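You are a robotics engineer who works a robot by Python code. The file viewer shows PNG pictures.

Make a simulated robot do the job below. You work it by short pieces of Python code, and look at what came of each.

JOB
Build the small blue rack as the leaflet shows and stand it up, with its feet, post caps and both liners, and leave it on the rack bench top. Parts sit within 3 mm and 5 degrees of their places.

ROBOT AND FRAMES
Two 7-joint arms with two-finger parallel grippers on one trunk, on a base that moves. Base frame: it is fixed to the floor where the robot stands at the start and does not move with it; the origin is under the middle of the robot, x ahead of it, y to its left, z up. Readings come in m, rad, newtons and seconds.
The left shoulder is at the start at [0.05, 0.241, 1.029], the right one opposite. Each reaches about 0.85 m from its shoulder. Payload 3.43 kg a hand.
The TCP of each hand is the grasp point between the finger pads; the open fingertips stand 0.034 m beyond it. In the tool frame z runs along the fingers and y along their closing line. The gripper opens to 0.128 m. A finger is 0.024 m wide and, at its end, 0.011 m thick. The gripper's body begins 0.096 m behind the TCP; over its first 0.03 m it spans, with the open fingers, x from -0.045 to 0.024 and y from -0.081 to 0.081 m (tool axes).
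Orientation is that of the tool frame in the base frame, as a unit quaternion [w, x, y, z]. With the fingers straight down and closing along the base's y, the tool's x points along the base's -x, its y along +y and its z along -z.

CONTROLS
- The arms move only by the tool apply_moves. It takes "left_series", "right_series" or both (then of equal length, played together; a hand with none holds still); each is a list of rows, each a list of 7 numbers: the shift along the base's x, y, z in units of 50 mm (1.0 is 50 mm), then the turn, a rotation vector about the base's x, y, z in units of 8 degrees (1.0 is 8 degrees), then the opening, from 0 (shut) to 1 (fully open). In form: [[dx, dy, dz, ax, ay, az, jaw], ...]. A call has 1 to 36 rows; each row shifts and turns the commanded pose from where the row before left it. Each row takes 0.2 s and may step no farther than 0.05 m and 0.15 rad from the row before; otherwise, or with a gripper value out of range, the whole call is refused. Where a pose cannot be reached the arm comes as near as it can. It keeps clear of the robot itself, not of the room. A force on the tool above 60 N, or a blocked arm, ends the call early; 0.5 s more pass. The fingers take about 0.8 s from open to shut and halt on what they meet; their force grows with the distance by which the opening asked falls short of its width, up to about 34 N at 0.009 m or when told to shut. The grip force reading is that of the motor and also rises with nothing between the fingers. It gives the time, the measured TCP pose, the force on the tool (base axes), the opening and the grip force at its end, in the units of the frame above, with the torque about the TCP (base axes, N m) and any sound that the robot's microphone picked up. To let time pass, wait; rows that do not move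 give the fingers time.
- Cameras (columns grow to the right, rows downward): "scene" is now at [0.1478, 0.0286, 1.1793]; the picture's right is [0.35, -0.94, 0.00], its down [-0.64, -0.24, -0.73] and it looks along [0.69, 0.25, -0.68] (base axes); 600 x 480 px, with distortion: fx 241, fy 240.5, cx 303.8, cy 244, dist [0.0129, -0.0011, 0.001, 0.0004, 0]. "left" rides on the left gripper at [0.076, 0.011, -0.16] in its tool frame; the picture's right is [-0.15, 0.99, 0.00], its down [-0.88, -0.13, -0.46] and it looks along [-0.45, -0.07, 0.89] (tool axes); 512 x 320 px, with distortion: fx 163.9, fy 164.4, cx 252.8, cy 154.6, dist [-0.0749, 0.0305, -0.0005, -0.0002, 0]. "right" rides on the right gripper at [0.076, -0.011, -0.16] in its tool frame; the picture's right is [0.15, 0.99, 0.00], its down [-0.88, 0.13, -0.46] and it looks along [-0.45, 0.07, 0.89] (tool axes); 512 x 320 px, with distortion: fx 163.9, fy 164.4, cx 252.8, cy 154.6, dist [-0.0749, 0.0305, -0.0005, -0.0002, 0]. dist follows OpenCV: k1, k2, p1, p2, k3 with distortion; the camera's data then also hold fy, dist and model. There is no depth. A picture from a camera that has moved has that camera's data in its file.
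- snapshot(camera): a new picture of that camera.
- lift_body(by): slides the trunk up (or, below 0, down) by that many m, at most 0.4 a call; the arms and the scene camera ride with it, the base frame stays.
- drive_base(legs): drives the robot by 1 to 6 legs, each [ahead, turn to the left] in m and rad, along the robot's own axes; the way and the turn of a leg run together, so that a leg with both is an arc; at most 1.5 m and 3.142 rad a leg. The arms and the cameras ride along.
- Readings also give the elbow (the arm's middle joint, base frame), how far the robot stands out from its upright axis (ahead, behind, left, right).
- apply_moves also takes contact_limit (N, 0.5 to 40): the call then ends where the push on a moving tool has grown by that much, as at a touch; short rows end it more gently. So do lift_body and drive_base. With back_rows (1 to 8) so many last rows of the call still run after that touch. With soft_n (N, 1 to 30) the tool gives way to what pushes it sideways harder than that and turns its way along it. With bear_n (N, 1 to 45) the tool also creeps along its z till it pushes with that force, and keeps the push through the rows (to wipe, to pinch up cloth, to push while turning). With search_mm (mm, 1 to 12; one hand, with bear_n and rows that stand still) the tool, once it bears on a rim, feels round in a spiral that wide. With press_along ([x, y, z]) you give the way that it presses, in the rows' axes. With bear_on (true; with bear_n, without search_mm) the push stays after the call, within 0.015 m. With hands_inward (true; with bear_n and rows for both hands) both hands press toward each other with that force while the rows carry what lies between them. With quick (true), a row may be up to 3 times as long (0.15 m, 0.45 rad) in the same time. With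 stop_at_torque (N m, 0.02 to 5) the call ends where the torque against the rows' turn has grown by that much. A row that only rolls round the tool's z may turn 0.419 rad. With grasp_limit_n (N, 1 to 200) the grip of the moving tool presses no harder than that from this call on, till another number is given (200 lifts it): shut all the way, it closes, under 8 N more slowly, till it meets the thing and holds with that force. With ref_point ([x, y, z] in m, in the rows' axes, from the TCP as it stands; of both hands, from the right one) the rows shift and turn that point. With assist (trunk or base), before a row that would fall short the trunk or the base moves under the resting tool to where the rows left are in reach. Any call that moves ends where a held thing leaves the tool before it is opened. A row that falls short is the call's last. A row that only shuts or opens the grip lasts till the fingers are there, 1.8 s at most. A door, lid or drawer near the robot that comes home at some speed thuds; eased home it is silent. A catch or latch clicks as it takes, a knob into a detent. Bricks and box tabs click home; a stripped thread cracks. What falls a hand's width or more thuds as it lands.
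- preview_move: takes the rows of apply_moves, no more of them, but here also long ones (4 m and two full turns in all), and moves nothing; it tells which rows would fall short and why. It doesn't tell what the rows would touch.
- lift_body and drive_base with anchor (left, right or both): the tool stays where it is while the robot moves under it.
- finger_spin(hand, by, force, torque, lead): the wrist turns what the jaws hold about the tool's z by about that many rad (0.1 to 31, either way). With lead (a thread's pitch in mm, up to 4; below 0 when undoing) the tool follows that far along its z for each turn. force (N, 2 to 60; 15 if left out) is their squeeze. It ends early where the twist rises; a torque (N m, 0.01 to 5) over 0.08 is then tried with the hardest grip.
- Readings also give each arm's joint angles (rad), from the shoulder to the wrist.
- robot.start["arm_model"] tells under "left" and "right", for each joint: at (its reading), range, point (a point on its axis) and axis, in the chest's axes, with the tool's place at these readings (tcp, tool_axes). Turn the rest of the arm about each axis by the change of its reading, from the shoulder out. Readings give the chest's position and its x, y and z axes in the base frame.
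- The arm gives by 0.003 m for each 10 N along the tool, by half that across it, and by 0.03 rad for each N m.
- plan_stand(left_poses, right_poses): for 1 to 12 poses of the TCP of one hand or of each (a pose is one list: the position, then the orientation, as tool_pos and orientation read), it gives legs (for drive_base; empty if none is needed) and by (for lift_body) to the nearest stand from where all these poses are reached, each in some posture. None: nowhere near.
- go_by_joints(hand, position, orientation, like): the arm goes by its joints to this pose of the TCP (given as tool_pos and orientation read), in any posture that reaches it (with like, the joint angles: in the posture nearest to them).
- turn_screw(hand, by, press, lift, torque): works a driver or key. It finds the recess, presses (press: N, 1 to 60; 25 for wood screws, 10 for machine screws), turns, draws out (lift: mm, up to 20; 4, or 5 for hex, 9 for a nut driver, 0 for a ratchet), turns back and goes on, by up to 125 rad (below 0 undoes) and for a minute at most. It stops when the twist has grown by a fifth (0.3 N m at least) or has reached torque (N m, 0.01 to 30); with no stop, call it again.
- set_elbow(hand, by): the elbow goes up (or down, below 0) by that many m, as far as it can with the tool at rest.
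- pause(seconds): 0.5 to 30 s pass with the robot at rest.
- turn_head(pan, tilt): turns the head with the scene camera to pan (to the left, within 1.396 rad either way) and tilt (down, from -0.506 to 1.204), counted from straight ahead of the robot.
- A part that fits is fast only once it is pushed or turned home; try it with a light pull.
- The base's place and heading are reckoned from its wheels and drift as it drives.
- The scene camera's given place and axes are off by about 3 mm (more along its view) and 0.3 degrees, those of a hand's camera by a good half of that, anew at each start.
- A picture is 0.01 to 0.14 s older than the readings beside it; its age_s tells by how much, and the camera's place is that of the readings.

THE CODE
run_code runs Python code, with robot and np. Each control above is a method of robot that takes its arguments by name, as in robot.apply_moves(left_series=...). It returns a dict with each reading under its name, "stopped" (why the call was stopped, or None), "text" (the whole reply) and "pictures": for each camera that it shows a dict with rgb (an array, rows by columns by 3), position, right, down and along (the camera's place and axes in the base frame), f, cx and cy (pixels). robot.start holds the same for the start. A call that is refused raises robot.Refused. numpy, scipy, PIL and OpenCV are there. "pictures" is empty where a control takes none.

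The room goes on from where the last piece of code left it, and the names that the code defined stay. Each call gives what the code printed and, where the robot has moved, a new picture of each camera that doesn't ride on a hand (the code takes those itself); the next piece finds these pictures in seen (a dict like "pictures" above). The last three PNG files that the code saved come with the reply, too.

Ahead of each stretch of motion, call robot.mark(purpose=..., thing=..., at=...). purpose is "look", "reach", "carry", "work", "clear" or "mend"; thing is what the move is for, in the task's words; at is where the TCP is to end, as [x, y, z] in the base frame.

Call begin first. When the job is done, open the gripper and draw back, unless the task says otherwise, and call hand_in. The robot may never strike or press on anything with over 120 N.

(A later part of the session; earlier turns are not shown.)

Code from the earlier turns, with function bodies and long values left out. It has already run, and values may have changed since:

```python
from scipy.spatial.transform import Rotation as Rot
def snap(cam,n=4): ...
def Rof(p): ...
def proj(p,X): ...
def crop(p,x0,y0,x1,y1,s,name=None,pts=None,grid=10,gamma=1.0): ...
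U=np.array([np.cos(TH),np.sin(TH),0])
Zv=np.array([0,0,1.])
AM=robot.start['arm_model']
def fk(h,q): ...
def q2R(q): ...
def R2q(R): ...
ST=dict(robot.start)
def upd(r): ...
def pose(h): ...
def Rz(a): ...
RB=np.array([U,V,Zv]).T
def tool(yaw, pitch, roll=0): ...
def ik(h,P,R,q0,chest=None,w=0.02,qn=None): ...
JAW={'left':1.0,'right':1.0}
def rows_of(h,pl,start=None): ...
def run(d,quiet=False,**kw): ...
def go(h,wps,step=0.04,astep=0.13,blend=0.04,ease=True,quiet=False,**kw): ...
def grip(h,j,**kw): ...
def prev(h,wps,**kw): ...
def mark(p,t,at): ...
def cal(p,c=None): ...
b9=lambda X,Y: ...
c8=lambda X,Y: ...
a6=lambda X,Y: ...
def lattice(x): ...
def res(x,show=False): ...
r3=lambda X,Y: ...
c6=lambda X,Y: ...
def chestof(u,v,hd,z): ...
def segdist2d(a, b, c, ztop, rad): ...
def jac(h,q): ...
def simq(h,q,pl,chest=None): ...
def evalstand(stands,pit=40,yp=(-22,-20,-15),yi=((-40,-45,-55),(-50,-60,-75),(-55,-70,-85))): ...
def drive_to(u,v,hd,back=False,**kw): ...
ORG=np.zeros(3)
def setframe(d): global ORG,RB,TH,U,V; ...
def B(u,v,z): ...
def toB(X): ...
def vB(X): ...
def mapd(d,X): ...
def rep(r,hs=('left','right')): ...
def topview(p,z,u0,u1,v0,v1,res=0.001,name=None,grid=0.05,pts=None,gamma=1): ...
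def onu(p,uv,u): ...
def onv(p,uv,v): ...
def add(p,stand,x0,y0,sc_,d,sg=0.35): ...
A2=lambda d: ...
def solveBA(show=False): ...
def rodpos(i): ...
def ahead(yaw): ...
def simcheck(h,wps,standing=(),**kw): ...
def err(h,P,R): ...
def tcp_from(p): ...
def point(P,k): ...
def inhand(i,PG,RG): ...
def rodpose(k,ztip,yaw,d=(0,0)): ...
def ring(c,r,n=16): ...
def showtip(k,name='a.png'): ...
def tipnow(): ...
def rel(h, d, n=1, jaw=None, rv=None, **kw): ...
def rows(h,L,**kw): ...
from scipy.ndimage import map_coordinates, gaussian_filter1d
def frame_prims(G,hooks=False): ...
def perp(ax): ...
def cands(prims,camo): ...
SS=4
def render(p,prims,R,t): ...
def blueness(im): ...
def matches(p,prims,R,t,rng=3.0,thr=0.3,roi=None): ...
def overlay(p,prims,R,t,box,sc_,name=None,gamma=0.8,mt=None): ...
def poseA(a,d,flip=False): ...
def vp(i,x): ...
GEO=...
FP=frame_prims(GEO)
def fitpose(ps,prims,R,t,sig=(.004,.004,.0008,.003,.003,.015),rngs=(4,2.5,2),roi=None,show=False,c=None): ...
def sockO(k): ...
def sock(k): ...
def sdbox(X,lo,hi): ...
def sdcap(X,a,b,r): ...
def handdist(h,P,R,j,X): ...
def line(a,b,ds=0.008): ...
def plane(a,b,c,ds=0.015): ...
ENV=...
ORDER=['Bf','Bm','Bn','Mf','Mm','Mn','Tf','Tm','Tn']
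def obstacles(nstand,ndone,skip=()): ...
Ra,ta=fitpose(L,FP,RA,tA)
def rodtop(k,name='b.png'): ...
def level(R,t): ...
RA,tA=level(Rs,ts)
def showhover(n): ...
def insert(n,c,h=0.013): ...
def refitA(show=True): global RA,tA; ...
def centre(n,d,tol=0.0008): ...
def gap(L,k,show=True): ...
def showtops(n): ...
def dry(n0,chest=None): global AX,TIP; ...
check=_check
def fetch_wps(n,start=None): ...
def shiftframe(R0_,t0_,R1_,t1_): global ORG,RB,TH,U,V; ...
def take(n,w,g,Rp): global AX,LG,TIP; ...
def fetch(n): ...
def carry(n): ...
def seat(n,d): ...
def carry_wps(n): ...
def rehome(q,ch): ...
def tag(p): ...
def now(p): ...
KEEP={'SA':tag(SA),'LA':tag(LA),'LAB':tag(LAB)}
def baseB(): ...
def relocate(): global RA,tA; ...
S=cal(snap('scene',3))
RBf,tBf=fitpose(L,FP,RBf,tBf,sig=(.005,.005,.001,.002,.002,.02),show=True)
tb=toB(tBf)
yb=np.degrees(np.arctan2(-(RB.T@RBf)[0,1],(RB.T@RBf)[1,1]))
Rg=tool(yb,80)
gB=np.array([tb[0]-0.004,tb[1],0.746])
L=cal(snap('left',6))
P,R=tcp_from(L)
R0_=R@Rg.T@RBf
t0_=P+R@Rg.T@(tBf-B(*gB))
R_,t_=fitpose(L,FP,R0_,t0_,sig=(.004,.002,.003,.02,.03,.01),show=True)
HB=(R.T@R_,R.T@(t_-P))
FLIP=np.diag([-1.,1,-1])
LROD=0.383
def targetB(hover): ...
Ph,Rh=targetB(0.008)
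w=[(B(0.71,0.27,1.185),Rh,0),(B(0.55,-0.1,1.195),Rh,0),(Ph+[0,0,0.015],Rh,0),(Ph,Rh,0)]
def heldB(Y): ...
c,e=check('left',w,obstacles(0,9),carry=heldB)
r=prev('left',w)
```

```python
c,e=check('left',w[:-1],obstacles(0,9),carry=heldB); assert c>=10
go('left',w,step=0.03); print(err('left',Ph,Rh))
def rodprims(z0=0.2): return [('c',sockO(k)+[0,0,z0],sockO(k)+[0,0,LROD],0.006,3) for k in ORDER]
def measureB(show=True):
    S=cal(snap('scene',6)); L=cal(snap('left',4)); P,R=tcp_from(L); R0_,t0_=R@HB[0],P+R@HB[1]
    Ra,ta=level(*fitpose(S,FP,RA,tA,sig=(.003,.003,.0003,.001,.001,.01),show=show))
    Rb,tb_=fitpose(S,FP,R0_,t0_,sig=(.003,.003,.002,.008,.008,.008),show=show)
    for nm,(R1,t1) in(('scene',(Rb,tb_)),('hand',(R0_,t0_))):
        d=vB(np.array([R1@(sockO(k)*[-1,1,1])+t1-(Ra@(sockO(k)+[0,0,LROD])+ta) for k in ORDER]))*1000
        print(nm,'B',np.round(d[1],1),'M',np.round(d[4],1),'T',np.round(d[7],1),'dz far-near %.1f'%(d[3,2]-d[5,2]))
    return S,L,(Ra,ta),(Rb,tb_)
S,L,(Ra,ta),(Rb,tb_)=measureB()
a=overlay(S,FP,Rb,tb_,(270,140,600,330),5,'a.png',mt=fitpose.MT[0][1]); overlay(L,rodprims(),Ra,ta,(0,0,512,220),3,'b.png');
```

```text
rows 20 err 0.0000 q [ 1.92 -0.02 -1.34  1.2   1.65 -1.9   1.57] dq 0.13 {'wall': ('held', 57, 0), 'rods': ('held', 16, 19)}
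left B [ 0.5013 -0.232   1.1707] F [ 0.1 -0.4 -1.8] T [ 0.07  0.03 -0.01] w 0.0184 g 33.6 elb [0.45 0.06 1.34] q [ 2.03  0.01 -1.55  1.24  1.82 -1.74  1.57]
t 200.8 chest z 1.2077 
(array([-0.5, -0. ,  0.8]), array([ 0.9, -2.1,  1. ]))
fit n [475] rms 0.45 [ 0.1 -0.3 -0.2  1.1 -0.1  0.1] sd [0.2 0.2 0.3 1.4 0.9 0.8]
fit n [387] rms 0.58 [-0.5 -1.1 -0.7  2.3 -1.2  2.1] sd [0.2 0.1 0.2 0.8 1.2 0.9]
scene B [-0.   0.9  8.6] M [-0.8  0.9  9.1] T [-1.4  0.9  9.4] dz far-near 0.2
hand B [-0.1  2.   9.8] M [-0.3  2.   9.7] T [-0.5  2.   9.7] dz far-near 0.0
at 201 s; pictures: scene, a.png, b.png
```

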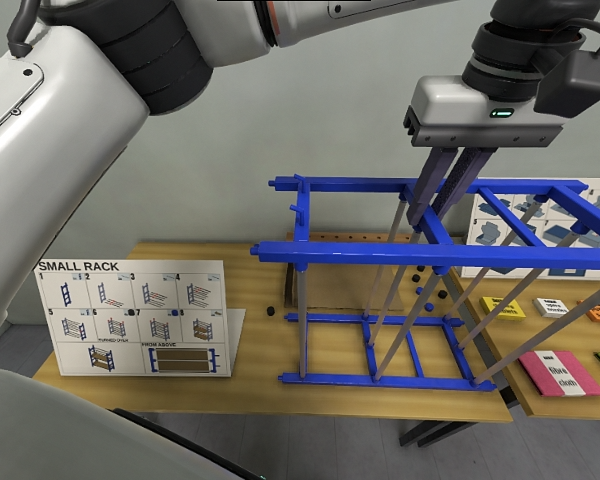

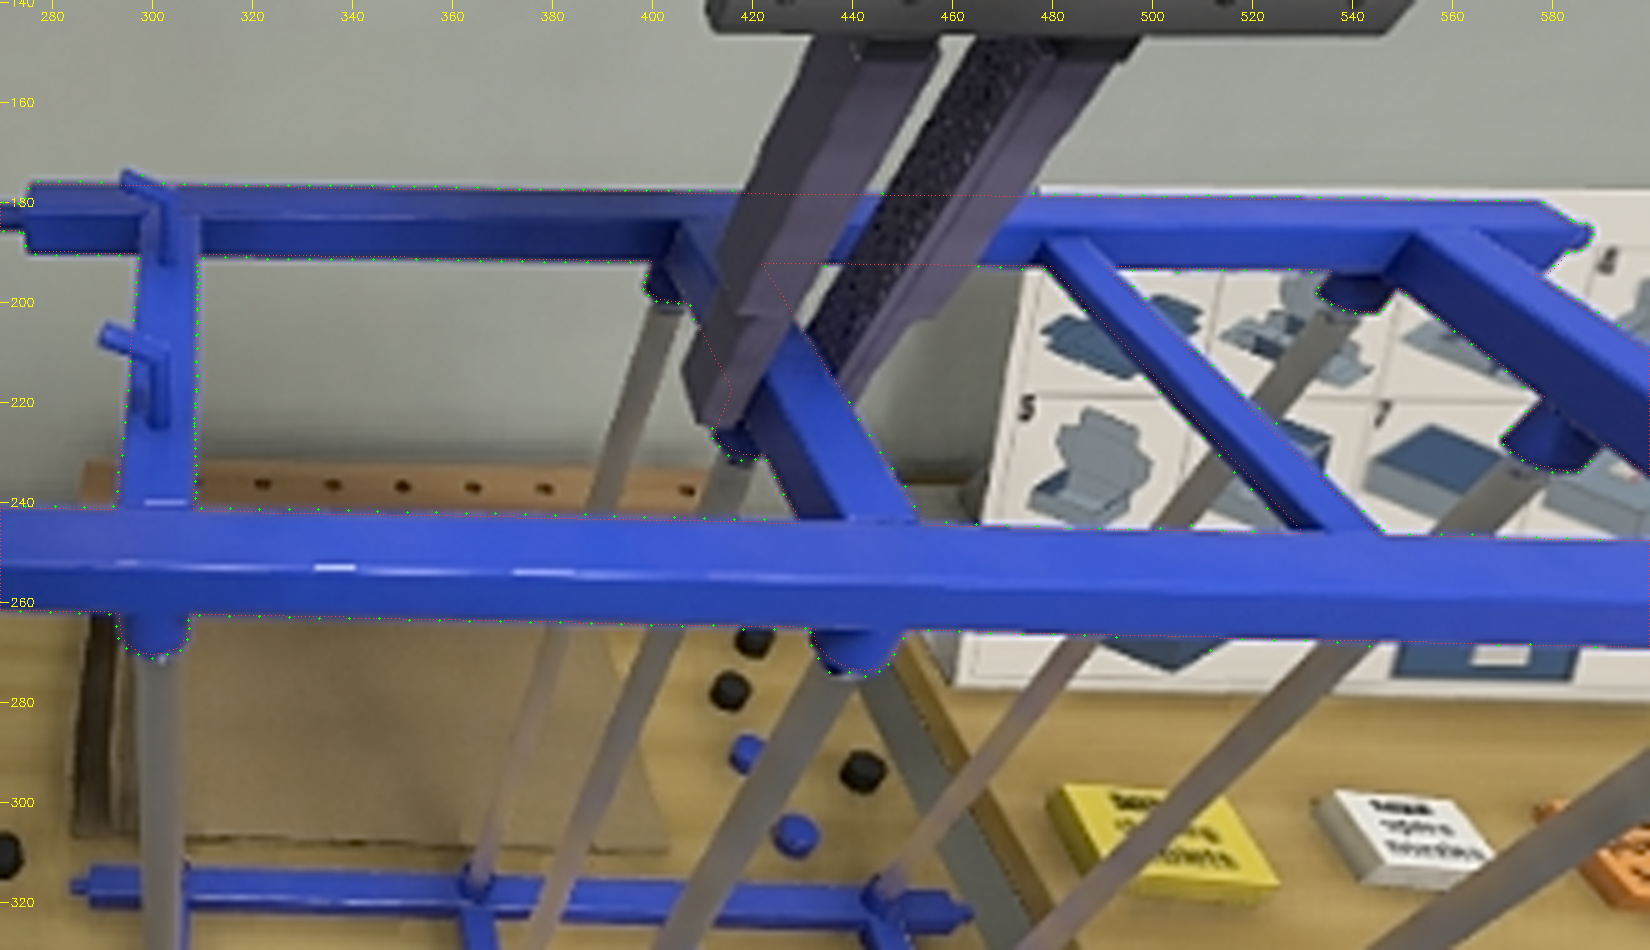

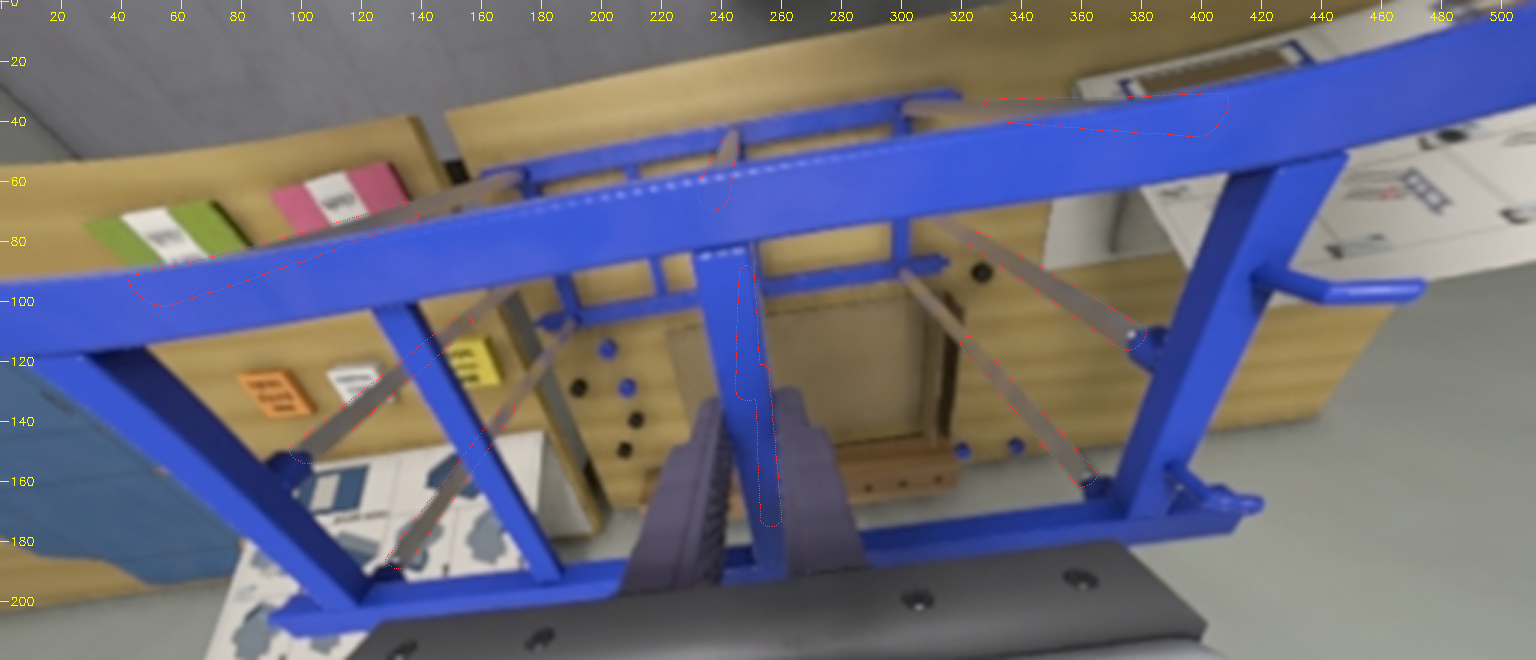

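```python
def rodoffs(p,Ra,ta,occl,zs=np.arange(0.29,0.372,0.008)):
    im=p['rgb'].astype(float); H,W=im.shape[:2]; out=[]; m=render(p,FP,*occl) if occl else None
    for k in ORDER:
        res=[]
        for z in zs:
            X=Ra@(sockO(k)+[0,0,z])+ta; ax=Ra[:,2]; sd=np.cross(ax,X-p['position']); sd/=np.linalg.norm(sd)
            ss=np.arange(-0.012,0.01201,0.0002); Q=proj(p,X+ss[:,None]*sd)
            if Q.min()<3 or Q[:,0].max()>W-4 or Q[:,1].max()>H-4: continue
            if m is not None and m[((Q[:,1]+.5)*SS).astype(int),((Q[:,0]+.5)*SS).astype(int)].any(): continue
            C=np.stack([map_coordinates(im[...,c],[Q[:,1],Q[:,0]],order=3,mode='nearest',prefilter=False) for c in range(3)],-1)
            g=np.linalg.norm(np.gradient(C,axis=0),axis=1)
            a=np.argmax(g*(abs(ss+0.0058)<0.003)); b=np.argmax(g*(abs(ss-0.0058)<0.003))
            if abs(ss[b]-ss[a]-0.0116)<0.0018: res.append(((ss[a]+ss[b])/2,ss[b]-ss[a],*vB(sd)[:2]))
        if len(res)>=3: r=np.median(res,0); out.append((k,r[0],r[2:],len(res)))
    return out
def rodfit(p,Ra,ta,occl,show=True):
    o=rodoffs(p,Ra,ta,occl); A=[];b=[]
    for k,s_,n,c in o:
        so=sockO(k); A.append([n[0],n[1],-n[0]*so[1]+n[1]*so[0]]); b.append(s_)
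    A=np.vstack([np.array(A)/0.0003,np.diag([1/0.002,1/0.002,1/0.005])]); b=np.r_[np.array(b)/0.0003,0,0,0]
    x=np.linalg.lstsq(A,b,rcond=None)[0]
    if show: print([(k,round(s_*1000,1),c) for k,s_,n,c in o],'->',np.round(x*1000,1),'res',np.round((A@x-b)[:-3]*0.3,1))
    return x
xs_=rodfit(S,Ra,ta,(Rb,tb_)); P,R=tcp_from(L); xl=rodfit(L,Ra,ta,(R@HB[0],P+R@HB[1]))
```

```text
[('Bf', np.float64(0.1), 7), ('Bn', np.float64(0.1), 3), ('Mf', np.float64(0.1), 11), ('Mm', np.float64(0.0), 3), ('Mn', np.float64(0.0), 9), ('Tn', np.float64(0.3), 6)] -> [-0.2  0.2  0.5] res [ 0.  -0.1  0.   0.1  0.  -0.1]
[('Bf', np.float64(0.5), 7), ('Bm', np.float64(0.7), 10), ('Tf', np.float64(0.1), 11), ('Tm', np.float64(0.1), 10)] -> [0.2 0.  1.6] res [ 0.1 -0.1  0.  -0.1]
at 201 s; pictures: none, as the robot has not moved
```

```python
RA,tA=Ra,ta
rel('left',(0.0006,-0.0008,-0.0055),n=2,rv=(-0.001,0,-0.0015))
S,L,(Ra,ta),(Rb,tb_)=measureB(); xs_=rodfit(S,Ra,ta,(Rb,tb_)); P,R=tcp_from(L); xl=rodfit(L,Ra,ta,(R@HB[0],P+R@HB[1]))
```

```text
left B [ 0.503  -0.2327  1.1635] F [ 0.4  1.7 -1.8] T [-0.01 -0.03  0.  ] w 0.0184 g 34.5 elb [0.46 0.06 1.34] q [ 2.02  0.01 -1.55  1.25  1.81 -1.73  1.58]
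t 201.7 chest z 1.2077 
fit n [473] rms 0.45 [-0.1 -0.  -0.2  0.9  0.   0. ] sd [0.2 0.2 0.3 1.3 0.9 0.8]
fit n [393] rms 0.64 [-0.3 -1.  -1.4  1.2 -1.1  1.7] sd [0.2 0.1 0.2 0.8 1.3 0.9]
scene B [ 1.  -0.8  1.3] M [ 0.2 -0.8  1.7] T [-0.4 -0.8  2.1] dz far-near 0.1
hand B [0.8 0.1 3. ] M [0.4 0.1 3.1] T [0.2 0.1 3.3] dz far-near -0.1
[('Bf', np.float64(0.1), 7), ('Bn', np.float64(0.1), 3), ('Mf', np.float64(0.1), 11), ('Mm', np.float64(-0.2), 3), ('Mn', np.float64(0.0), 9), ('Tn', np.float64(-0.6), 3)] -> [ 0.4 -0.4  0.4] res [ 0.   0.1 -0.3  0.1 -0.1  0.2]
[('Bf', np.float64(0.3), 8), ('Bm', np.float64(0.4), 10), ('Tf', np.float64(0.3), 11), ('Tm', np.float64(0.4), 11)] -> [-0.1  0.   1.8] res [ 0.1 -0.1  0.1 -0.1]
at 202 s; pictures: scene
```

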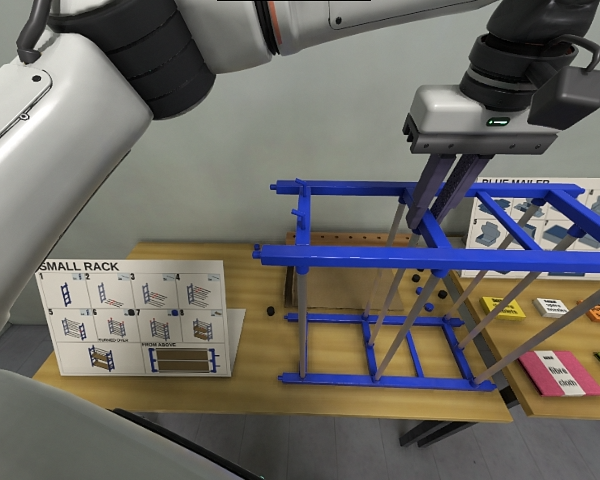

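```python
P,R=pose('left'); mark('work','second side frame',P-[0,0,0.018])
r=rows('left',[(0,0,0)]*2,bear_n=18,press_along=[0,0,-1],search_mm=3)
S,L,(Ra,ta),(Rb,tb_)=measureB()
a=overlay(S,FP,Rb,tb_,(240,140,600,330),4,'a.png');
```

```text
STOPPED stopped in row 2 (left hand): it sank and bears again, or is held from two sides; the commanded pose is now the measured one
left B [ 0.5032 -0.2335  1.1483] F [1.3 0.7 0.7] T [0.25 0.18 0.01] w 0.0184 g 34.1 elb [0.46 0.06 1.33] q [ 1.99  0.01 -1.56  1.27  1.79 -1.71  1.59]
t 204.3 chest z 1.2074 ['the left tool went since the first touch: [0.0014, -0.0002, -0.0003]', 'heard: snap']
fit n [481] rms 0.46 [ 1.5 -1.3 -0.3  1.1 -0.1  1.1] sd [0.2 0.2 0.3 1.4 1.  0.8]
fit n [397] rms 0.51 [-0.8 -1.5  0.5  2.9 -0.9  2. ] sd [0.2 0.1 0.2 0.9 1.3 0.9]
scene B [ -0.1  -0.1 -13.1] M [ -0.3  -0.1 -12.8] T [ -0.4  -0.1 -12.6] dz far-near -0.2
hand B [  0.3   1.4 -13. ] M [  0.5   1.4 -13.4] T [  0.7   1.4 -13.7] dz far-near -0.3
at 204 s; pictures: scene, a.png
```

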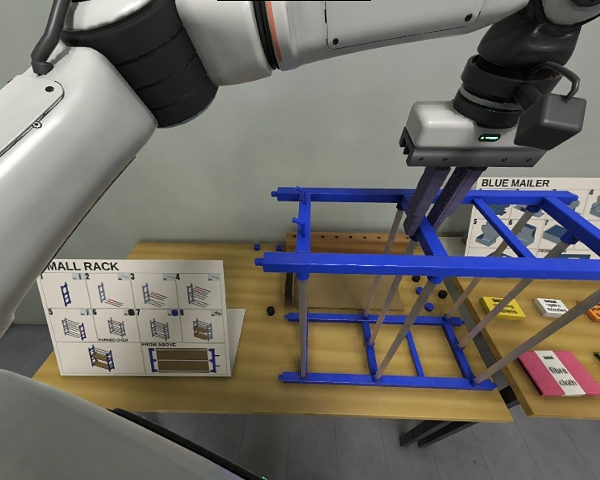

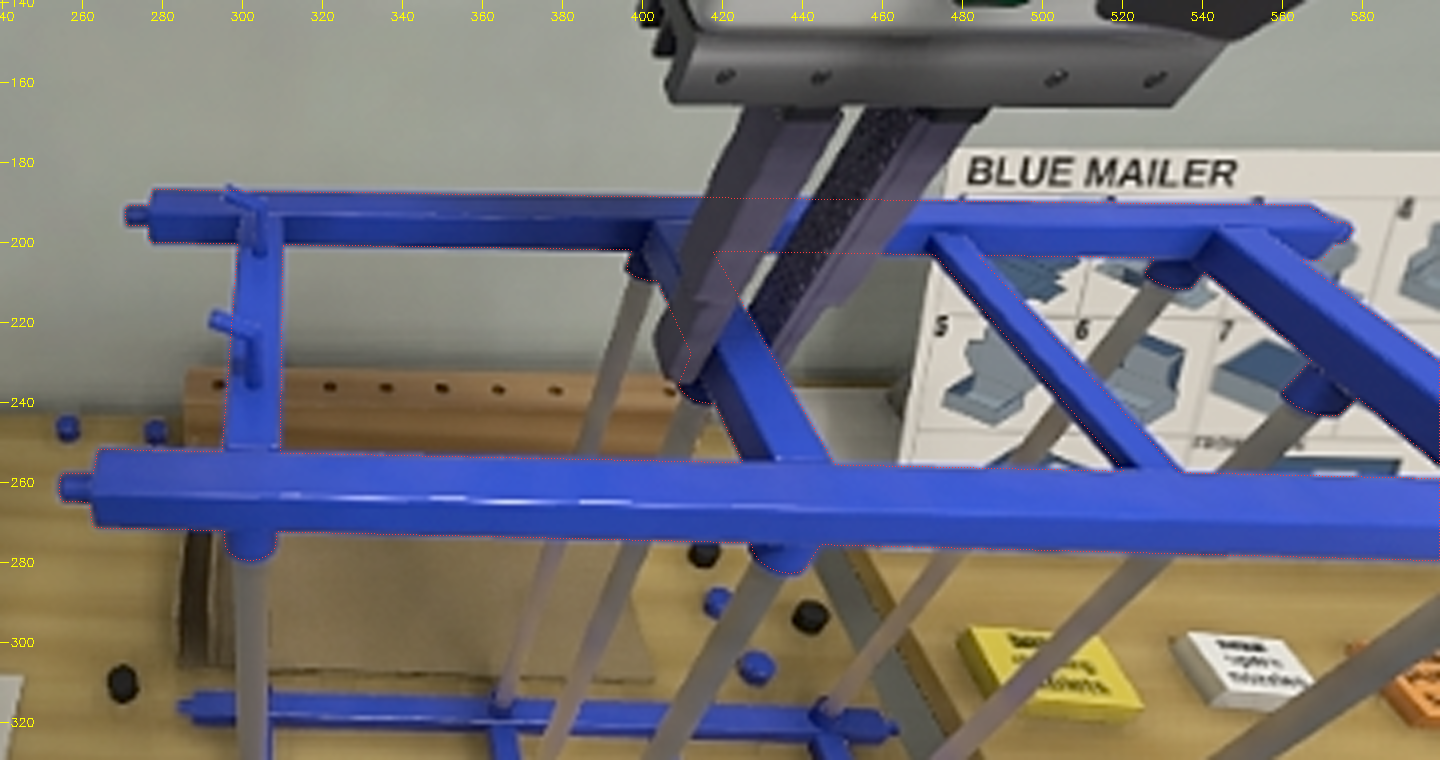

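```python
mark('work','second side frame',pose('left')[0]+[0,0,0.006])
r=rows('left',[(0,0,0.004),(0,0,0.004),(0,0,0),(0,0,0)])
S,L,(Ra,ta),(Rb,tb_)=measureB(False)
R_,t_=fitpose(S,FP,RA,tA+[0,0,0.003],sig=(.003,.003,.004,.01,.01,.01),show=True); print('frame A z',toB(t_),'B z',toB(tb_),'width',(R_.T@(tb_-t_)))
r=rows('left',[(0,0,-0.004),(0,0,-0.004)])
```

```text
left B [ 0.502  -0.2334  1.1541] F [-0.3  0.3 -7.9] T [ 0.12 -0.01  0.02] w 0.0184 g 34.5 elb [0.46 0.06 1.34] q [ 2.    0.01 -1.55  1.26  1.8  -1.72  1.58]
t 205.2 chest z 1.2076 
scene B [ 0.5 -1.6 -9.3] M [-0.3 -1.6 -8. ] T [-1.  -1.6 -7. ] dz far-near -0.5
hand B [-0.7 -1.  -9.7] M [-0.6 -1.1 -8.7] T [-0.6 -1.1 -8. ] dz far-near -0.6
fit n [459] rms 0.50 [0.6 1.  2.  6.3 3.8 0.8] sd [0.3 0.2 0.6 2.5 3.  1.1]
frame A z [ 0.507  -0.2321  0.7053] B z [ 0.5075 -0.2343  1.1376] width [-0.0011  0.0006  0.4324]
left B [ 0.5028 -0.2334  1.1482] F [-1.3 -0.5  0.1] T [ 0.01  0.01 -0.04] w 0.0184 g 33.8 elb [0.46 0.06 1.33] q [ 1.98  0.01 -1.56  1.27  1.79 -1.71  1.59]
t 206.1 chest z 1.2078
at 206 s; pictures: scene
```

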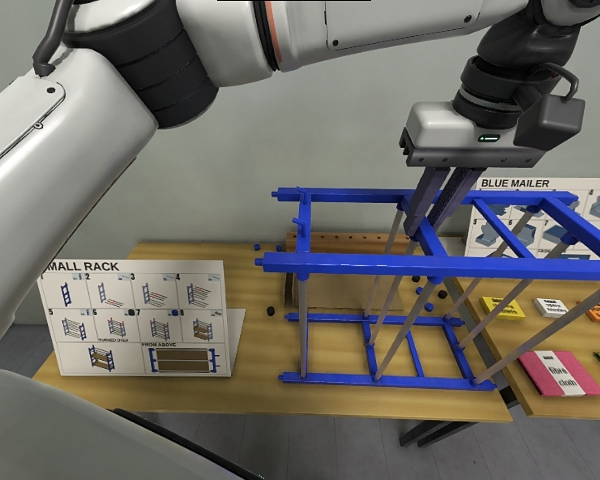

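```python
WR=0.4324
def mirror(p):
    f=lambda x:np.array([x[0],x[1],WR-x[2]])
    if p[0]=='b': a,b=f(p[1]),f(p[2]); return ('b',np.minimum(a,b),np.maximum(a,b),p[3])
    return ('c',f(p[1]),f(p[2]),p[3],p[4])
RP=FP+[mirror(p) for p in FP]
BT=GEO['d2']+GEO['et']; BB=-GEO['d1']-GEO['eb']; PC=GEO['ph']/2
def rackpts():
    rods=np.vstack([line(sockO(k),sockO(k)+[0,0,0.37]) for k in ORDER]); fr=[]
    for c in(PC,WR-PC):
        for a in(-1,1): fr.append(line([a*GEO['du'],BB-0.005,c],[a*GEO['du'],BT+0.005,c]))
        for b in(-GEO['d1'],GEO['qb'],0,GEO['d2']): fr.append(line([-GEO['du'],b,c],[GEO['du'],b,c]))
    for a in(-0.04,0.04): fr.append(line([a,GEO['d2'],WR],[a,GEO['d2']+0.015,WR+0.04]))
    return rods,np.vstack(fr)
RODP,FRP=rackpts()
def rackobs(R,t): return {'rackrods':(toB(RODP@R.T+t),0.006),'rackframes':(toB(FRP@R.T+t),0.011)}
def envobs(*skip): return {k:(v,0) for k,v in ENV.items() if k not in skip}
def rehome(q,ch,h='left'): pp,rr,_=fk(h,q); return (ch[1]@pp+ch[0],ch[1]@rr)
def Ru(a): return Rot.from_rotvec(U*np.radians(a)).as_matrix()
GO=np.array([0,0,WR/2])
def roll_wps(Rh,Rr,c0,c1,a1,jaw,lift=0.03,n=6,uout=0.0):
    # grip point from c0 to c1 (bench coords), rack turning by a1 about u; keeps the lowest corner 'lift' over the bench
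    w=[]; allp=np.vstack([FRP,RODP[::20]])-GO
    for i in range(n+1):
        s_=i/n; Rq=Ru(a1*s_); low=-(allp@(Rq@Rr).T)[:,2].min()+0.007
        c=np.array(c0)*(1-s_)+np.array(c1)*s_; c[0]+=uout*np.sin(np.pi*s_); c[2]=0.7+low+lift
        w.append([c,Rq])
    zs=[x[0][2] for x in w]
    for i in range(1,n): w[i][0][2]=max(zs[i],min(max(zs[:i]),max(zs[i+1:])))
    return [(B(*c)-(Rq@Rh)[:,2]*0.018,Rq@Rh,jaw) for c,Rq in w]
RA,tA=level(*fitpose(cal(snap('scene',4)),FP,RA,tA,sig=(.004,.004,.0003,.001,.001,.015)))
cg=toB(RA@GO+tA); print(cg)
for roll in(0,180):
  for zc in(1.21,1.1):
    ch=chestof(-0.04,0.06,-40,zc); q=np.array(ST['right_joint angles']); st=rehome(q,ch,'right'); Rh=tool(0,0,roll); print('roll',roll,'z',zc,toB(st[0]))
    JAW['right']=0.3; w=[(B(0.25,-0.33,0.96),tool(0,35,roll*0.6),0.3),(B(0.35,cg[1],cg[2]),Rh,0.27),(B(cg[0]-0.018,cg[1],cg[2]),Rh,0.27)]
    check('right',w,{**envobs(),**rackobs(RA,tA)},q0=q,start=st,chest=ch); q,st=check.last; print('  ',[np.round(x[0],1) for x in check.o[::4]])
    w=roll_wps(Rh,RA,cg,[0.465,-0.285,0],-90,0.1); w+=[(w[-1][0]-[0,0,0.03],None,None),(w[-1][0]-[0,0,0.03]-0.14*U,None,None)]
    check('right',w,envobs(),q0=q,start=st,chest=ch); q,st=check.last; print('  ',[np.round(x[0],1) for x in check.o[::4]])
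```

```text
[ 0.5073 -0.2345  0.9165]
roll 0 z 1.21 [-0.0243 -0.4358  1.1156]
rows 22 err 0.0495 q [ 0.59  0.16 -0.96  1.25 -2.84 -0.03 -2.82] dq 0.71 {'rackrods': ('fing', 11, 18)}
   [array([ 2.3,  1.4, -1.8,  2.1, -1.3,  1.8, -1.9]), array([ 2.1,  1.4, -1.9,  2.4, -1.6,  1.4, -2.1]), array([ 1.9,  1.2, -2. ,  2.4, -2.1,  0.9, -2. ]), array([ 1.3,  1.1, -1.7,  2.3, -2.8,  0.6, -2. ]), array([ 0.2,  0.5, -0.8,  1.9, -2.8,  0.2, -2.8]), array([ 0.6,  0.2, -1. ,  1.3, -2.8, -0. , -2.8])]
rows 20 err 0.1913 q [ 1.89  0.41 -2.18  2.15 -2.84  0.95 -2.82] dq 0.15 {}
   [array([ 0.6,  0.2, -0.9,  1.3, -2.8,  0. , -2.8]), array([ 0.9,  0.4, -1.2,  1.6, -2.8,  0.3, -2.8]), array([ 1.4,  0.5, -1.5,  1.7, -2.8,  0.5, -2.8]), array([ 1.7,  0.3, -2. ,  1.7, -2.8,  0.6, -2.8]), array([ 1.8,  0.3, -2.2,  1.9, -2.8,  0.8, -2.8])]
roll 0 z 1.1 [-0.0243 -0.4358  1.0056]
rows 22 err 0.0325 q [ 0.6   0.15 -0.82  1.56 -2.8   0.32 -2.91] dq 0.91 {'rackrods': ('fing', 11, 18)}
   [array([ 2.3,  1.4, -1.8,  2.1, -1.3,  1.8, -1.9]), array([ 2.2,  1.3, -1.8,  2.3, -1.4,  1.5, -2.1]), array([ 2.1,  1.2, -1.9,  2.4, -1.8,  1. , -2.2]), array([ 1.8,  1.1, -1.9,  2.4, -2.4,  0.7, -2.1]), array([ 0.2,  0.4, -0.6,  2.2, -2.8,  0.6, -2.9]), array([ 0.6,  0.2, -0.8,  1.6, -2.8,  0.3, -2.9])]
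rows 20 err 0.1417 q [ 2.04  0.68 -2.07  2.35 -2.8   0.87 -2.91] dq 0.15 {}
   [array([ 0.6,  0.1, -0.8,  1.6, -2.8,  0.4, -2.9]), array([ 1. ,  0.3, -1. ,  1.7, -2.8,  0.6, -2.9]), array([ 1.4,  0.5, -1.4,  1.8, -2.8,  0.6, -2.9]), array([ 1.8,  0.5, -1.8,  1.8, -2.8,  0.6, -2.9]), array([ 2. ,  0.5, -2. ,  2. , -2.8,  0.8, -2.9])]
roll 180 z 1.21 [-0.0243 -0.4358  1.1156]
rows 25 err 0.0001 q [ 0.39 -0.01 -0.73  1.3  -2.85  0.02 -0.05] dq 0.40 {'rackrods': ('fing', 11, 23)}
   [array([ 2.3,  1.4, -1.8,  2.1, -1.2,  1.8, -1.9]), array([ 2.1,  1.4, -1.9,  2.2, -1.4,  1.2, -1.5]), array([ 1.7,  1.1, -2. ,  2.3, -2.4,  0.6, -0.5]), array([ 0.8,  1. , -1.3,  2.2, -2.9,  0.5, -0. ]), array([ 0.2,  0.6, -0.8,  2. , -2.9,  0.3, -0.1]), array([ 0.1,  0.3, -0.7,  1.8, -2.9,  0.1, -0.1]), array([ 0.4, -0. , -0.7,  1.3, -2.8,  0. , -0. ])]
rows 20 err 0.0002 q [ 0.03  0.51 -0.62  1.94 -2.86  0.07 -1.43] dq 0.12 {}
   [array([ 0.4, -0. , -0.7,  1.4, -2.9,  0.1, -0.1]), array([ 0.4,  0. , -0.6,  1.6, -2.9,  0.4, -0.4]), array([ 0.5,  0.1, -0.7,  1.7, -2.9,  0.4, -0.8]), array([ 0.4,  0.2, -0.7,  1.6, -2.9,  0.3, -1.2]), array([ 0.2,  0.3, -0.7,  1.7, -2.9,  0.1, -1.4])]
roll 180 z 1.1 [-0.0243 -0.4358  1.0056]
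rows 25 err 0.0002 q [ 0.4  -0.07 -0.61  1.59 -2.85  0.38 -0.09] dq 0.32 {'rackrods': ('fing', 11, 23)}
   [array([ 2.3,  1.4, -1.8,  2.1, -1.2,  1.8, -1.9]), array([ 2.2,  1.4, -1.9,  2.2, -1.3,  1.3, -1.5]), array([ 2. ,  1.2, -1.9,  2.3, -1.9,  0.7, -0.7]), array([ 1.5,  1.1, -1.7,  2.3, -2.6,  0.6,  0.2]), array([ 0.6,  0.8, -0.9,  2.2, -2.8,  0.6,  0.2]), array([ 0.1,  0.2, -0.6,  2.1, -2.8,  0.5, -0.1]), array([ 0.4, -0.1, -0.6,  1.6, -2.9,  0.4, -0.1])]
rows 20 err 0.0001 q [ 0.14  0.54 -0.55  2.22 -2.85  0.42 -1.3 ] dq 0.13 {}
   [array([ 0.4, -0.1, -0.6,  1.6, -2.9,  0.4, -0.1]), array([ 0.5, -0.1, -0.6,  1.8, -2.9,  0.7, -0.4]), array([ 0.7,  0.1, -0.7,  1.8, -2.9,  0.7, -0.6]), array([ 0.6,  0.2, -0.7,  1.8, -2.9,  0.6, -1.1]), array([ 0.4,  0.3, -0.7,  2. , -2.9,  0.4, -1.3])]
at 206 s; pictures: none, as the robot has not moved
```

```python
def trial(h,ch,st,wlist,q0,obs):
    q=q0; out=[]
    for w,ob in zip(wlist,obs):
        c,e=check(h,w,ob,q0=q,start=st,chest=ch,verbose=False); q,st=check.last; out+=check.o
    Q=np.array([x[0] for x in out]); rg=np.array(AM[h]['range'])
    return dict(err=round(max(x[1] for x in out),4),marg=np.round(np.minimum(Q-rg[:,0],rg[:,1]-Q).min(0),2),q6=round(abs(Q[:,5]).min(),2),dq=round(abs(np.diff(Q,axis=0)).max(),2),elb=np.round(out[0][2][3],2),qend=np.round(Q[-1],1))
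for stand in((-0.04,0.06,-40,1.21),(-0.04,0.06,-40,1.1),(-0.06,0.02,-25,1.1)):
  ch=chestof(*stand)
  for roll in(0,180):
    Rh=tool(0,0,roll); st=(B(0.35,cg[1],cg[2]),Rh)
    w1=[(B(cg[0]-0.018,cg[1],cg[2]),Rh,0.27)]; w2=roll_wps(Rh,RA,cg,[0.465,-0.285,0],-90,0.1); w2+=[(w2[-1][0]-[0,0,0.03],None,None),(w2[-1][0]-[0,0,0.03]-0.14*U,None,None)]
    for seed in([1.2,0.9,-1.6,1.9,0.7,-0.7,1.0],[1.2,0.9,-1.6,1.9,0.7,-0.7,-2.0]):
        q,e,a,pts=ik('right',*st,np.array(seed),ch)
        if e<0.002 and a<0.01: print(stand,roll,np.round(q,2),trial('right',ch,st,[w1,w2],q,[{},{}]))
```

```text
(-0.04, 0.06, -40, 1.21) 0 [ 0.86  0.59 -1.74  1.82 -1.13 -0.79  2.08] {'err': np.float64(0.0), 'marg': array([1.5 , 0.62, 0.23, 0.57, 1.75, 0.91, 0.78]), 'q6': np.float64(0.61), 'dq': np.float64(0.16), 'elb': array([-0.09, -0.4 ,  1.03]), 'qend': array([ 1.4,  0.6, -2.3,  1.9, -1.1, -1.1,  0.8])}
(-0.04, 0.06, -40, 1.21) 0 [ 0.4   0.55 -1.17  1.82  1.94  0.42 -1.34] {'err': np.float64(0.0002), 'marg': array([1.58, 0.56, 0.63, 0.57, 0.31, 1.18, 0.54]), 'q6': np.float64(0.28), 'dq': np.float64(0.18), 'elb': array([-0.15, -0.34,  0.96]), 'qend': array([ 1.1,  0.8, -1.9,  1.9,  2. ,  0.8, -2.5])}
(-0.04, 0.06, -40, 1.21) 180 [ 0.38  0.54 -1.14  1.82  1.94  0.39  1.78] {'err': np.float64(0.0002), 'marg': array([1.55, 0.55, 0.65, 0.57, 0.31, 1.18, 1.1 ]), 'q6': np.float64(0.25), 'dq': np.float64(0.19), 'elb': array([-0.15, -0.33,  0.96]), 'qend': array([ 1. ,  0.8, -1.9,  1.9,  2. ,  0.8,  0.7])}
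(-0.04, 0.06, -40, 1.21) 180 [ 0.88  0.59 -1.77  1.82 -1.12 -0.8  -1.05] {'err': np.float64(0.0), 'marg': array([1.49, 0.62, 0.2 , 0.57, 1.75, 0.89, 0.7 ]), 'q6': np.float64(0.63), 'dq': np.float64(0.16), 'elb': array([-0.09, -0.4 ,  1.04]), 'qend': array([ 1.4,  0.6, -2.4,  1.9, -1.1, -1.1, -2.3])}
(-0.04, 0.06, -40, 1.1) 0 [ 0.56  0.61 -1.14  2.11 -0.53 -0.57  1.26] {'err': np.float64(0.0), 'marg': array([1.54, 0.65, 0.73, 0.29, 2.07, 1.25, 1.75]), 'q6': np.float64(0.44), 'dq': np.float64(0.12), 'elb': array([-0.14, -0.38,  0.88]), 'qend': array([ 1.2,  0.9, -1.8,  2.2, -0.8, -0.8,  0.4])}
(-0.04, 0.06, -40, 1.1) 0 [-0.07 -0.08 -0.36  2.11  0.61 -0.63 -0.62] {'err': np.float64(0.0), 'marg': array([1.12, 0.07, 1.86, 0.29, 2.26, 1.22, 1.71]), 'q6': np.float64(0.42), 'dq': np.float64(0.12), 'elb': array([-0.13, -0.13,  0.79]), 'qend': array([ 0.2,  0.6, -0.6,  2.2,  0.3, -0.4, -1.2])}
(-0.04, 0.06, -40, 1.1) 180 [ 0.81  0.67 -1.41  2.11  2.48  0.69  1.55] {'err': np.float64(0.0001), 'marg': array([1.21, 0.7 , 0.2 , 0.29, 0.  , 0.98, 1.42]), 'q6': np.float64(0.53), 'dq': np.float64(0.16), 'elb': array([-0.12, -0.41,  0.92]), 'qend': array([ 1.7,  0.7, -2.4,  2.2,  2.3,  1. ,  0.7])}
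(-0.04, 0.06, -40, 1.1) 180 [ 0.66  0.64 -1.25  2.11 -0.6  -0.62 -1.75] {'err': np.float64(0.0), 'marg': array([1.46, 0.68, 0.6 , 0.3 , 2.05, 1.2 , 0.34]), 'q6': np.float64(0.48), 'dq': np.float64(0.12), 'elb': array([-0.13, -0.39,  0.9 ]), 'qend': array([ 1.4,  0.9, -2. ,  2.2, -0.8, -0.8, -2.7])}
(-0.06, 0.02, -25, 1.1) 0 [ 0.78  0.81 -1.48  2.27 -0.75 -1.    1.61] {'err': np.float64(0.0), 'marg': array([1.44, 0.92, 0.48, 0.11, 2.06, 0.88, 1.37]), 'q6': np.float64(0.81), 'dq': np.float64(0.12), 'elb': array([-0.05, -0.48,  0.94]), 'qend': array([ 1.4,  1. , -2.1,  2.4, -0.8, -1.1,  0.4])}
(-0.06, 0.02, -25, 1.1) 0 [ 0.62  0.79 -1.31  2.27  2.4   0.93 -1.64] {'err': np.float64(0.0112), 'marg': array([0.98, 0.84, 0.02, 0.11, 0.  , 0.64, 0.51]), 'q6': np.float64(0.75), 'dq': np.float64(0.49), 'elb': array([-0.07, -0.46,  0.91]), 'qend': array([ 1.8,  0.8, -2.5,  2.4,  2.4,  1.4, -2.5])}
(-0.06, 0.02, -25, 1.1) 180 [ 0.59  0.78 -1.28  2.27  2.41  0.91  1.48] {'err': np.float64(0.0108), 'marg': array([0.98, 0.84, 0.02, 0.11, 0.  , 0.64, 1.52]), 'q6': np.float64(0.74), 'dq': np.float64(0.5), 'elb': array([-0.07, -0.46,  0.91]), 'qend': array([ 1.8,  0.8, -2.5,  2.4,  2.4,  1.4,  0.6])}
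(-0.06, 0.02, -25, 1.1) 180 [ 0.82  0.81 -1.52  2.27 -0.75 -1.02 -1.51] {'err': np.float64(0.0), 'marg': array([1.41, 0.92, 0.43, 0.11, 2.06, 0.87, 0.28]), 'q6': np.float64(0.82), 'dq': np.float64(0.12), 'elb': array([-0.04, -0.48,  0.94]), 'qend': array([ 1.4,  1. , -2.1,  2.4, -0.8, -1.1, -2.7])}
at 206 s; pictures: none, as the robot has not moved
```

```python
P,R=pose('left'); p=toB(P); mark('clear','second side frame',P+[0,0,0.09])
upd(robot.apply_moves(left_series=[[0,0,0,0,0,0,0.3]])); JAW['left']=0.3
cp,cR=np.array(ST['chest position']),np.array(ST['chest axes']).T
Pw=cp+cR@[0.42,0.44,-0.08]; print(toB(Pw))
w=[(P+[0,0,0.07],R,0.3),(B(0.53,-0.12,1.245),tool(0,70),0.3),(B(0.57,0.08,1.24),tool(5,68),0.3),(Pw,tool(12,68),0.3)]
c,e=check('left',w,{**envobs(),**rackobs(RA,tA)},blend=0.03); r=prev('left',w)
```

```text
[0.61   0.2387 1.1277]
rows 17 err 0.0000 q [ 2.04  1.42 -1.61  2.01  1.47 -1.76  1.08] dq 0.14 {'rackrods': ('fing', 21, 0), 'rackframes': ('fing', 7, 0)}
17 every row is in reach
at 207 s; pictures: scene
```

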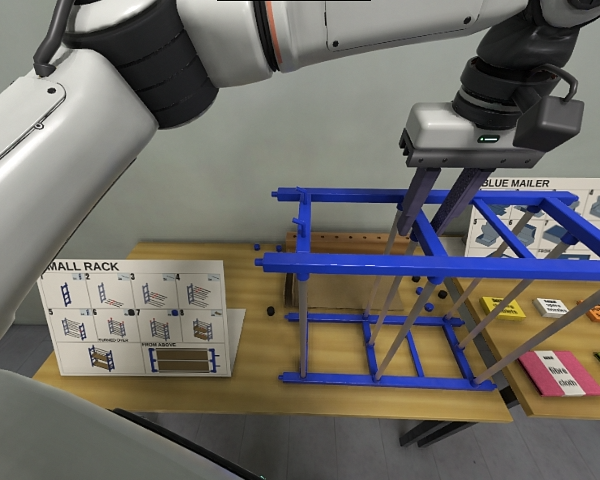

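```python
Pw=cp+cR@[0.38,0.54,-0.09]
w=[(P+[0,0,0.07],R,0.3),(B(0.53,-0.12,1.245),tool(0,70),0.3),(B(0.57,0.10,1.24),tool(8,66),0.3),(Pw,tool(20,62),0.3)]
c,e=check('left',w,{**envobs(),**rackobs(RA,tA)},blend=0.03); assert c>=3 and e<0.002
go('left',w,blend=0.03,step=0.045)
S=cal(snap('scene',6)); RA,tA=level(*fitpose(S,RP,RA,tA,sig=(.004,.004,.0003,.001,.001,.015),show=True)); KEEP['SF2']=tag(S); KEEP['LF2']=tag(cal(snap('left',6)))
mark('reach','rack',B(cg[0]-0.018,cg[1],cg[2]))
r=upd(robot.drive_base(legs=[[-0.15,float(np.radians(-21))]])); rep(r)
def relocate(prims=None):
    global RA,tA
    Ra0,ta0=RA.copy(),tA.copy(); S=cal(snap('scene',6))
    R_,t_=fitpose(S,RP,RA,tA,sig=(.02,.02,.0003,.001,.001,.04),rngs=(8,5,3,2),show=True)
    Rd=R_@RA.T; Rd=Rz(np.degrees(np.arctan2(Rd[1,0]-Rd[0,1],Rd[0,0]+Rd[1,1]))); RA=Rd@RA; c=R_@GO+t_; tA=c-RA@GO; tA[2]=ta0[2]
    shiftframe(Ra0,ta0,RA,tA); print('base',baseB()); return S
S=relocate(); overlay(S,RP,RA,tA,(100,150,450,440),4,'a.png');
```

```text
rows 19 err 0.0000 q [ 2.09  1.7  -1.63  2.03  1.3  -1.73  0.93] dq 0.15 {'rackrods': ('fing', 21, 0), 'rackframes': ('fing', 7, 0)}
left B [0.6029 0.3504 1.1198] F [-0.  -0.4  0.3] T [ 0.01 -0.04  0.04] w 0.0386 g 0.1 elb [0.28 0.47 1.19] q [ 2.21  1.7  -1.73  2.03  1.29 -1.76  0.92]
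t 210.8 chest z 1.2081 
fit n [915] rms 0.48 [-0.1  0.  -0.2  0.6  0.5  0.5] sd [0.1 0.1 0.1 0.3 0.3 0.5]
left B [0.5762 0.2121 1.1193] F [ 0.1  0.4 -0.1] T [-0.02  0.01  0.  ] w 0.0386 g 0.0 elb [0.32 0.43 1.19] q [ 2.2   1.7  -1.72  2.03  1.29 -1.76  0.9 ]
right B [-0.0433 -0.4637  1.1138] F [0.8 0.7 1. ] T [-0.01  0.01  0.02] w 0.0385 g 0.0 elb [-0.33 -0.45  1.25] q [ 2.27  1.41 -1.82  2.1  -1.25  1.89 -1.93]
t 212.4 chest z 1.2082 
fit n [953] rms 0.55 [ 0.4  3.9 -0.2  1.1 -0.7  7. ] sd [0.2 0.1 0.1 0.4 0.5 0.7]
drift [0.2 3.6 0. ] deg 0.40
base (np.float64(-0.0568), np.float64(0.0319), np.float64(-40.01))
at 212 s; pictures: scene, a.png
```

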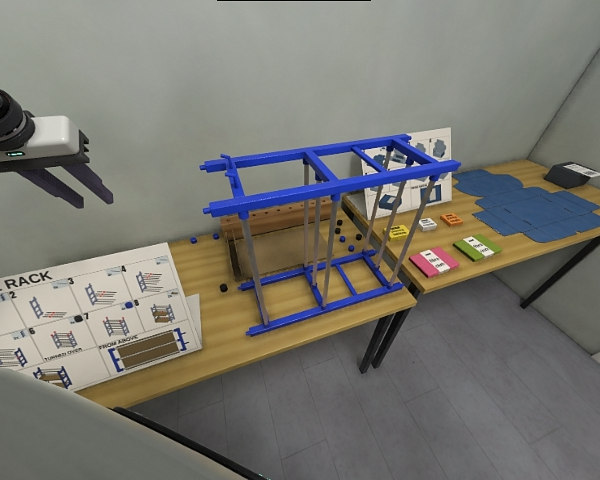

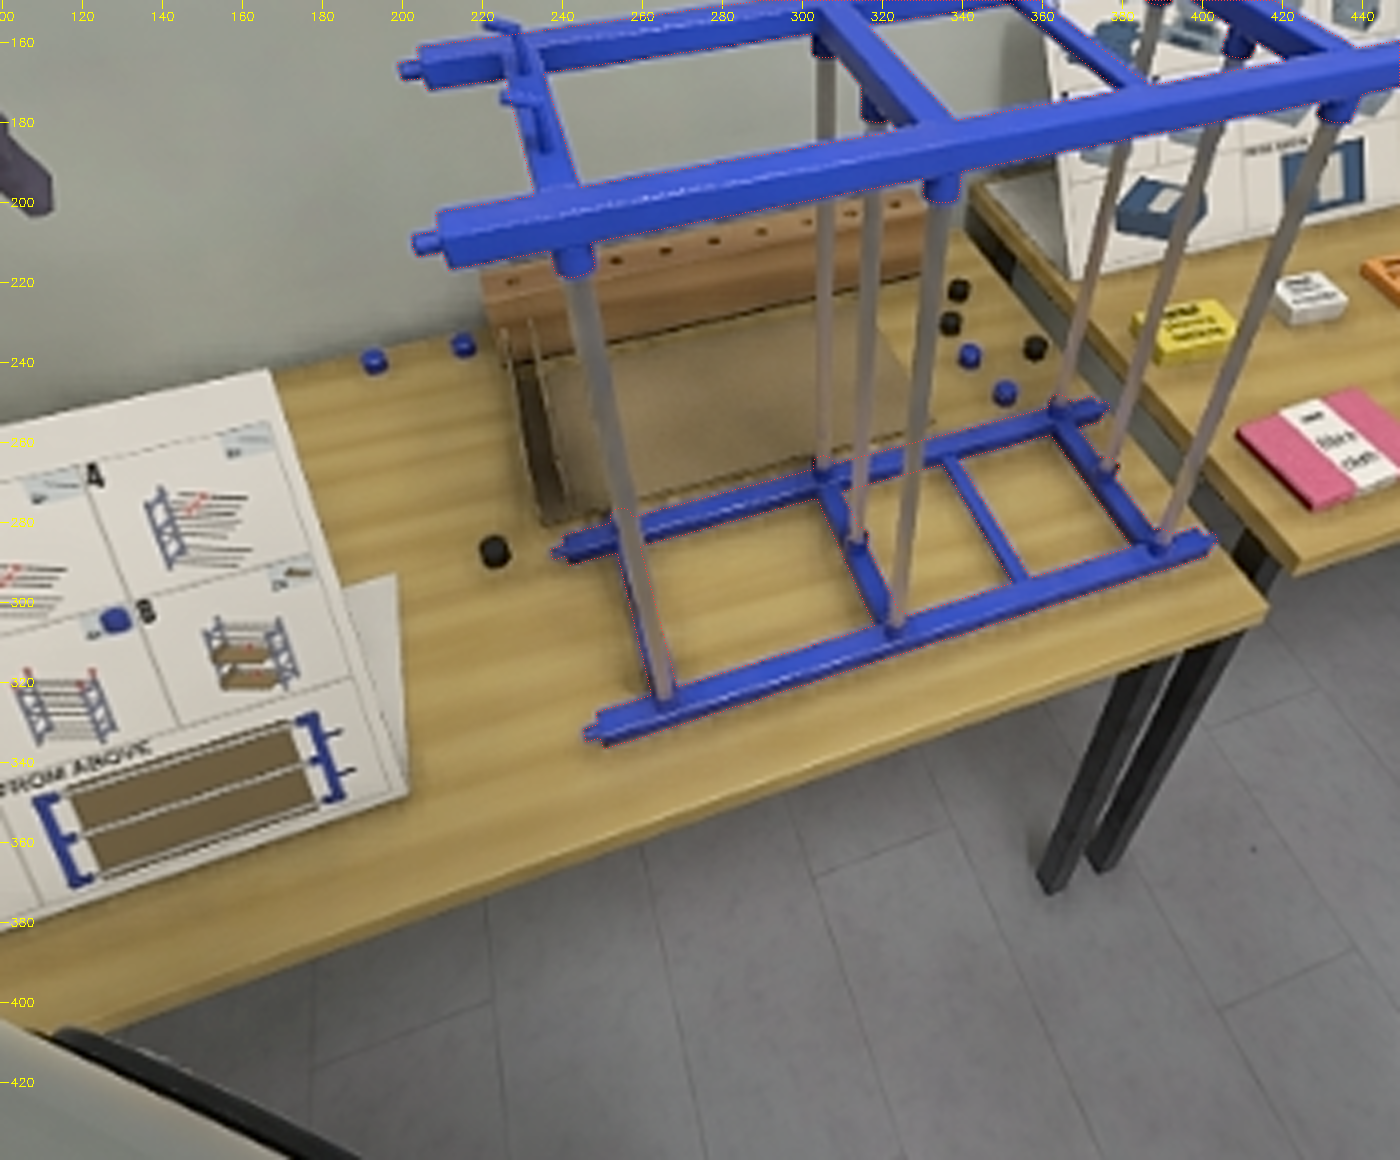

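```python
cg=toB(RA@GO+tA); ya=np.degrees(np.arctan2((RB.T@RA)[1,0],(RB.T@RA)[0,0])); print(cg,ya)
Rh=tool(ya,0,180); Pe=B(0.335,cg[1]-0.17*np.sin(np.radians(ya)),cg[2])
def jointcheck(h,q1,obst,j=0.3):
    q0=np.array(ST[h+'_joint angles']); cp,cR=np.array(ST['chest position']),np.array(ST['chest axes']).T; best={}; tr=[]
    for s_ in np.linspace(0,1,21):
        p,r,pts=fk(h,q0+(q1-q0)*s_); P=cR@p+cp; R=cR@r; pb=toB(pts@cR.T+cp); tr.append(toB(P))
        for nm,(Xb,rad) in obst.items():
            d=handdist(h,P,R,j,Xb@RB.T+ORG); d['fore']=sdcap(Xb,pb[3],pb[5],0.048).min(); d['upper']=sdcap(Xb,pb[1],pb[3],0.06).min(); k=min(d,key=d.get); best[nm]=min(best.get(nm,(9,)),(round((d[k]-rad)*1000),k,round(s_,2)))  if nm in best else (round((d[k]-rad)*1000),k,round(s_,2))
    print(np.round(tr[::4],2).tolist(),{k:v for k,v in best.items() if v[0]<80})
q1,e,a,pts=ik('right',Pe,Rh,np.array([0.95,0.65,-1.75,1.85,-1.1,-0.85,-1.05])); print(q1,e,a,toB(pts[3]))
jointcheck('right',q1,{**envobs(),**rackobs(RA,tA)})
w1=[(B(*cg)-Rh[:,2]*0.018,Rh,0.27)]; w2=roll_wps(Rh,RA,cg,[0.465,-0.285,0],-90,0.1); w2+=[(w2[-1][0]-[0,0,0.03],None,None),(w2[-1][0]-[0,0,0.03]-0.14*U,None,None)]
print(trial('right',None,(Pe,Rh),[w1,w2],q1,[{},{}])); print([np.round(toB(x[0]),3) for x in w2])
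```

```text
[ 0.5072 -0.2345  0.9165] -0.4433631648533614
[ 0.8812  0.5211 -1.7987  1.8299 -1.0609 -0.8752 -1.1327] 2.7098181920690156e-06 1.1561261867206483e-05 [-0.1022 -0.4252  1.0273]
[[-0.04, -0.46, 1.11], [0.09, -0.42, 1.06], [0.21, -0.35, 1.01], [0.29, -0.29, 0.98], [0.34, -0.25, 0.95], [0.34, -0.23, 0.92]] {'rackrods': (41, 'fing', np.float64(0.85))}
{'err': np.float64(0.0001), 'marg': array([1.48, 0.52, 0.19, 0.59, 1.82, 0.82, 0.67]), 'q6': np.float64(0.65), 'dq': np.float64(0.15), 'elb': array([-0.09, -0.42,  1.03]), 'qend': array([ 1.4,  0.5, -2.4,  1.9, -1. , -1.2, -2.3])}
[array([ 0.489, -0.234,  0.946]), array([ 0.482, -0.243,  0.999]), array([ 0.475, -0.251,  1.033]), array([ 0.468, -0.26 ,  1.048]), array([ 0.461, -0.268,  1.041]), array([ 0.454, -0.277,  1.014]), array([ 0.447, -0.285,  0.967]), array([ 0.447, -0.285,  0.937]), array([ 0.307, -0.285,  0.937])]
at 212 s; pictures: none, as the robot has not moved
```

```python
r=upd(robot.go_by_joints(hand='right',position=[float(x) for x in Pe],orientation=[float(x) for x in R2q(Rh)],like=[float(x) for x in q1])); rep(r,('right',)); print(err('right',Pe,Rh))
Rr=cal(snap('right',4)); S=cal(snap('scene',3))
allrods=[('c',sockO(k),sockO(k)+[0,0,0.37],0.006,3) for k in ORDER]
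overlay(Rr,RP+allrods,RA,tA,(0,0,512,220),3,'a.png');
```

```text
right B [ 0.3349 -0.232   0.9156] F [-0.1  0.1 -0.7] T [-0.01  0.03 -0.02] w 0.0385 g 0.0 elb [-0.11 -0.42  1.02] q [ 0.84  0.53 -1.75  1.83 -1.06 -0.84 -1.16]
t 216.7 chest z 1.2072 
(array([-0.1,  1.2, -0.9]), array([0.9, 5.6, 0.2]))
at 217 s; pictures: scene, a.png
```

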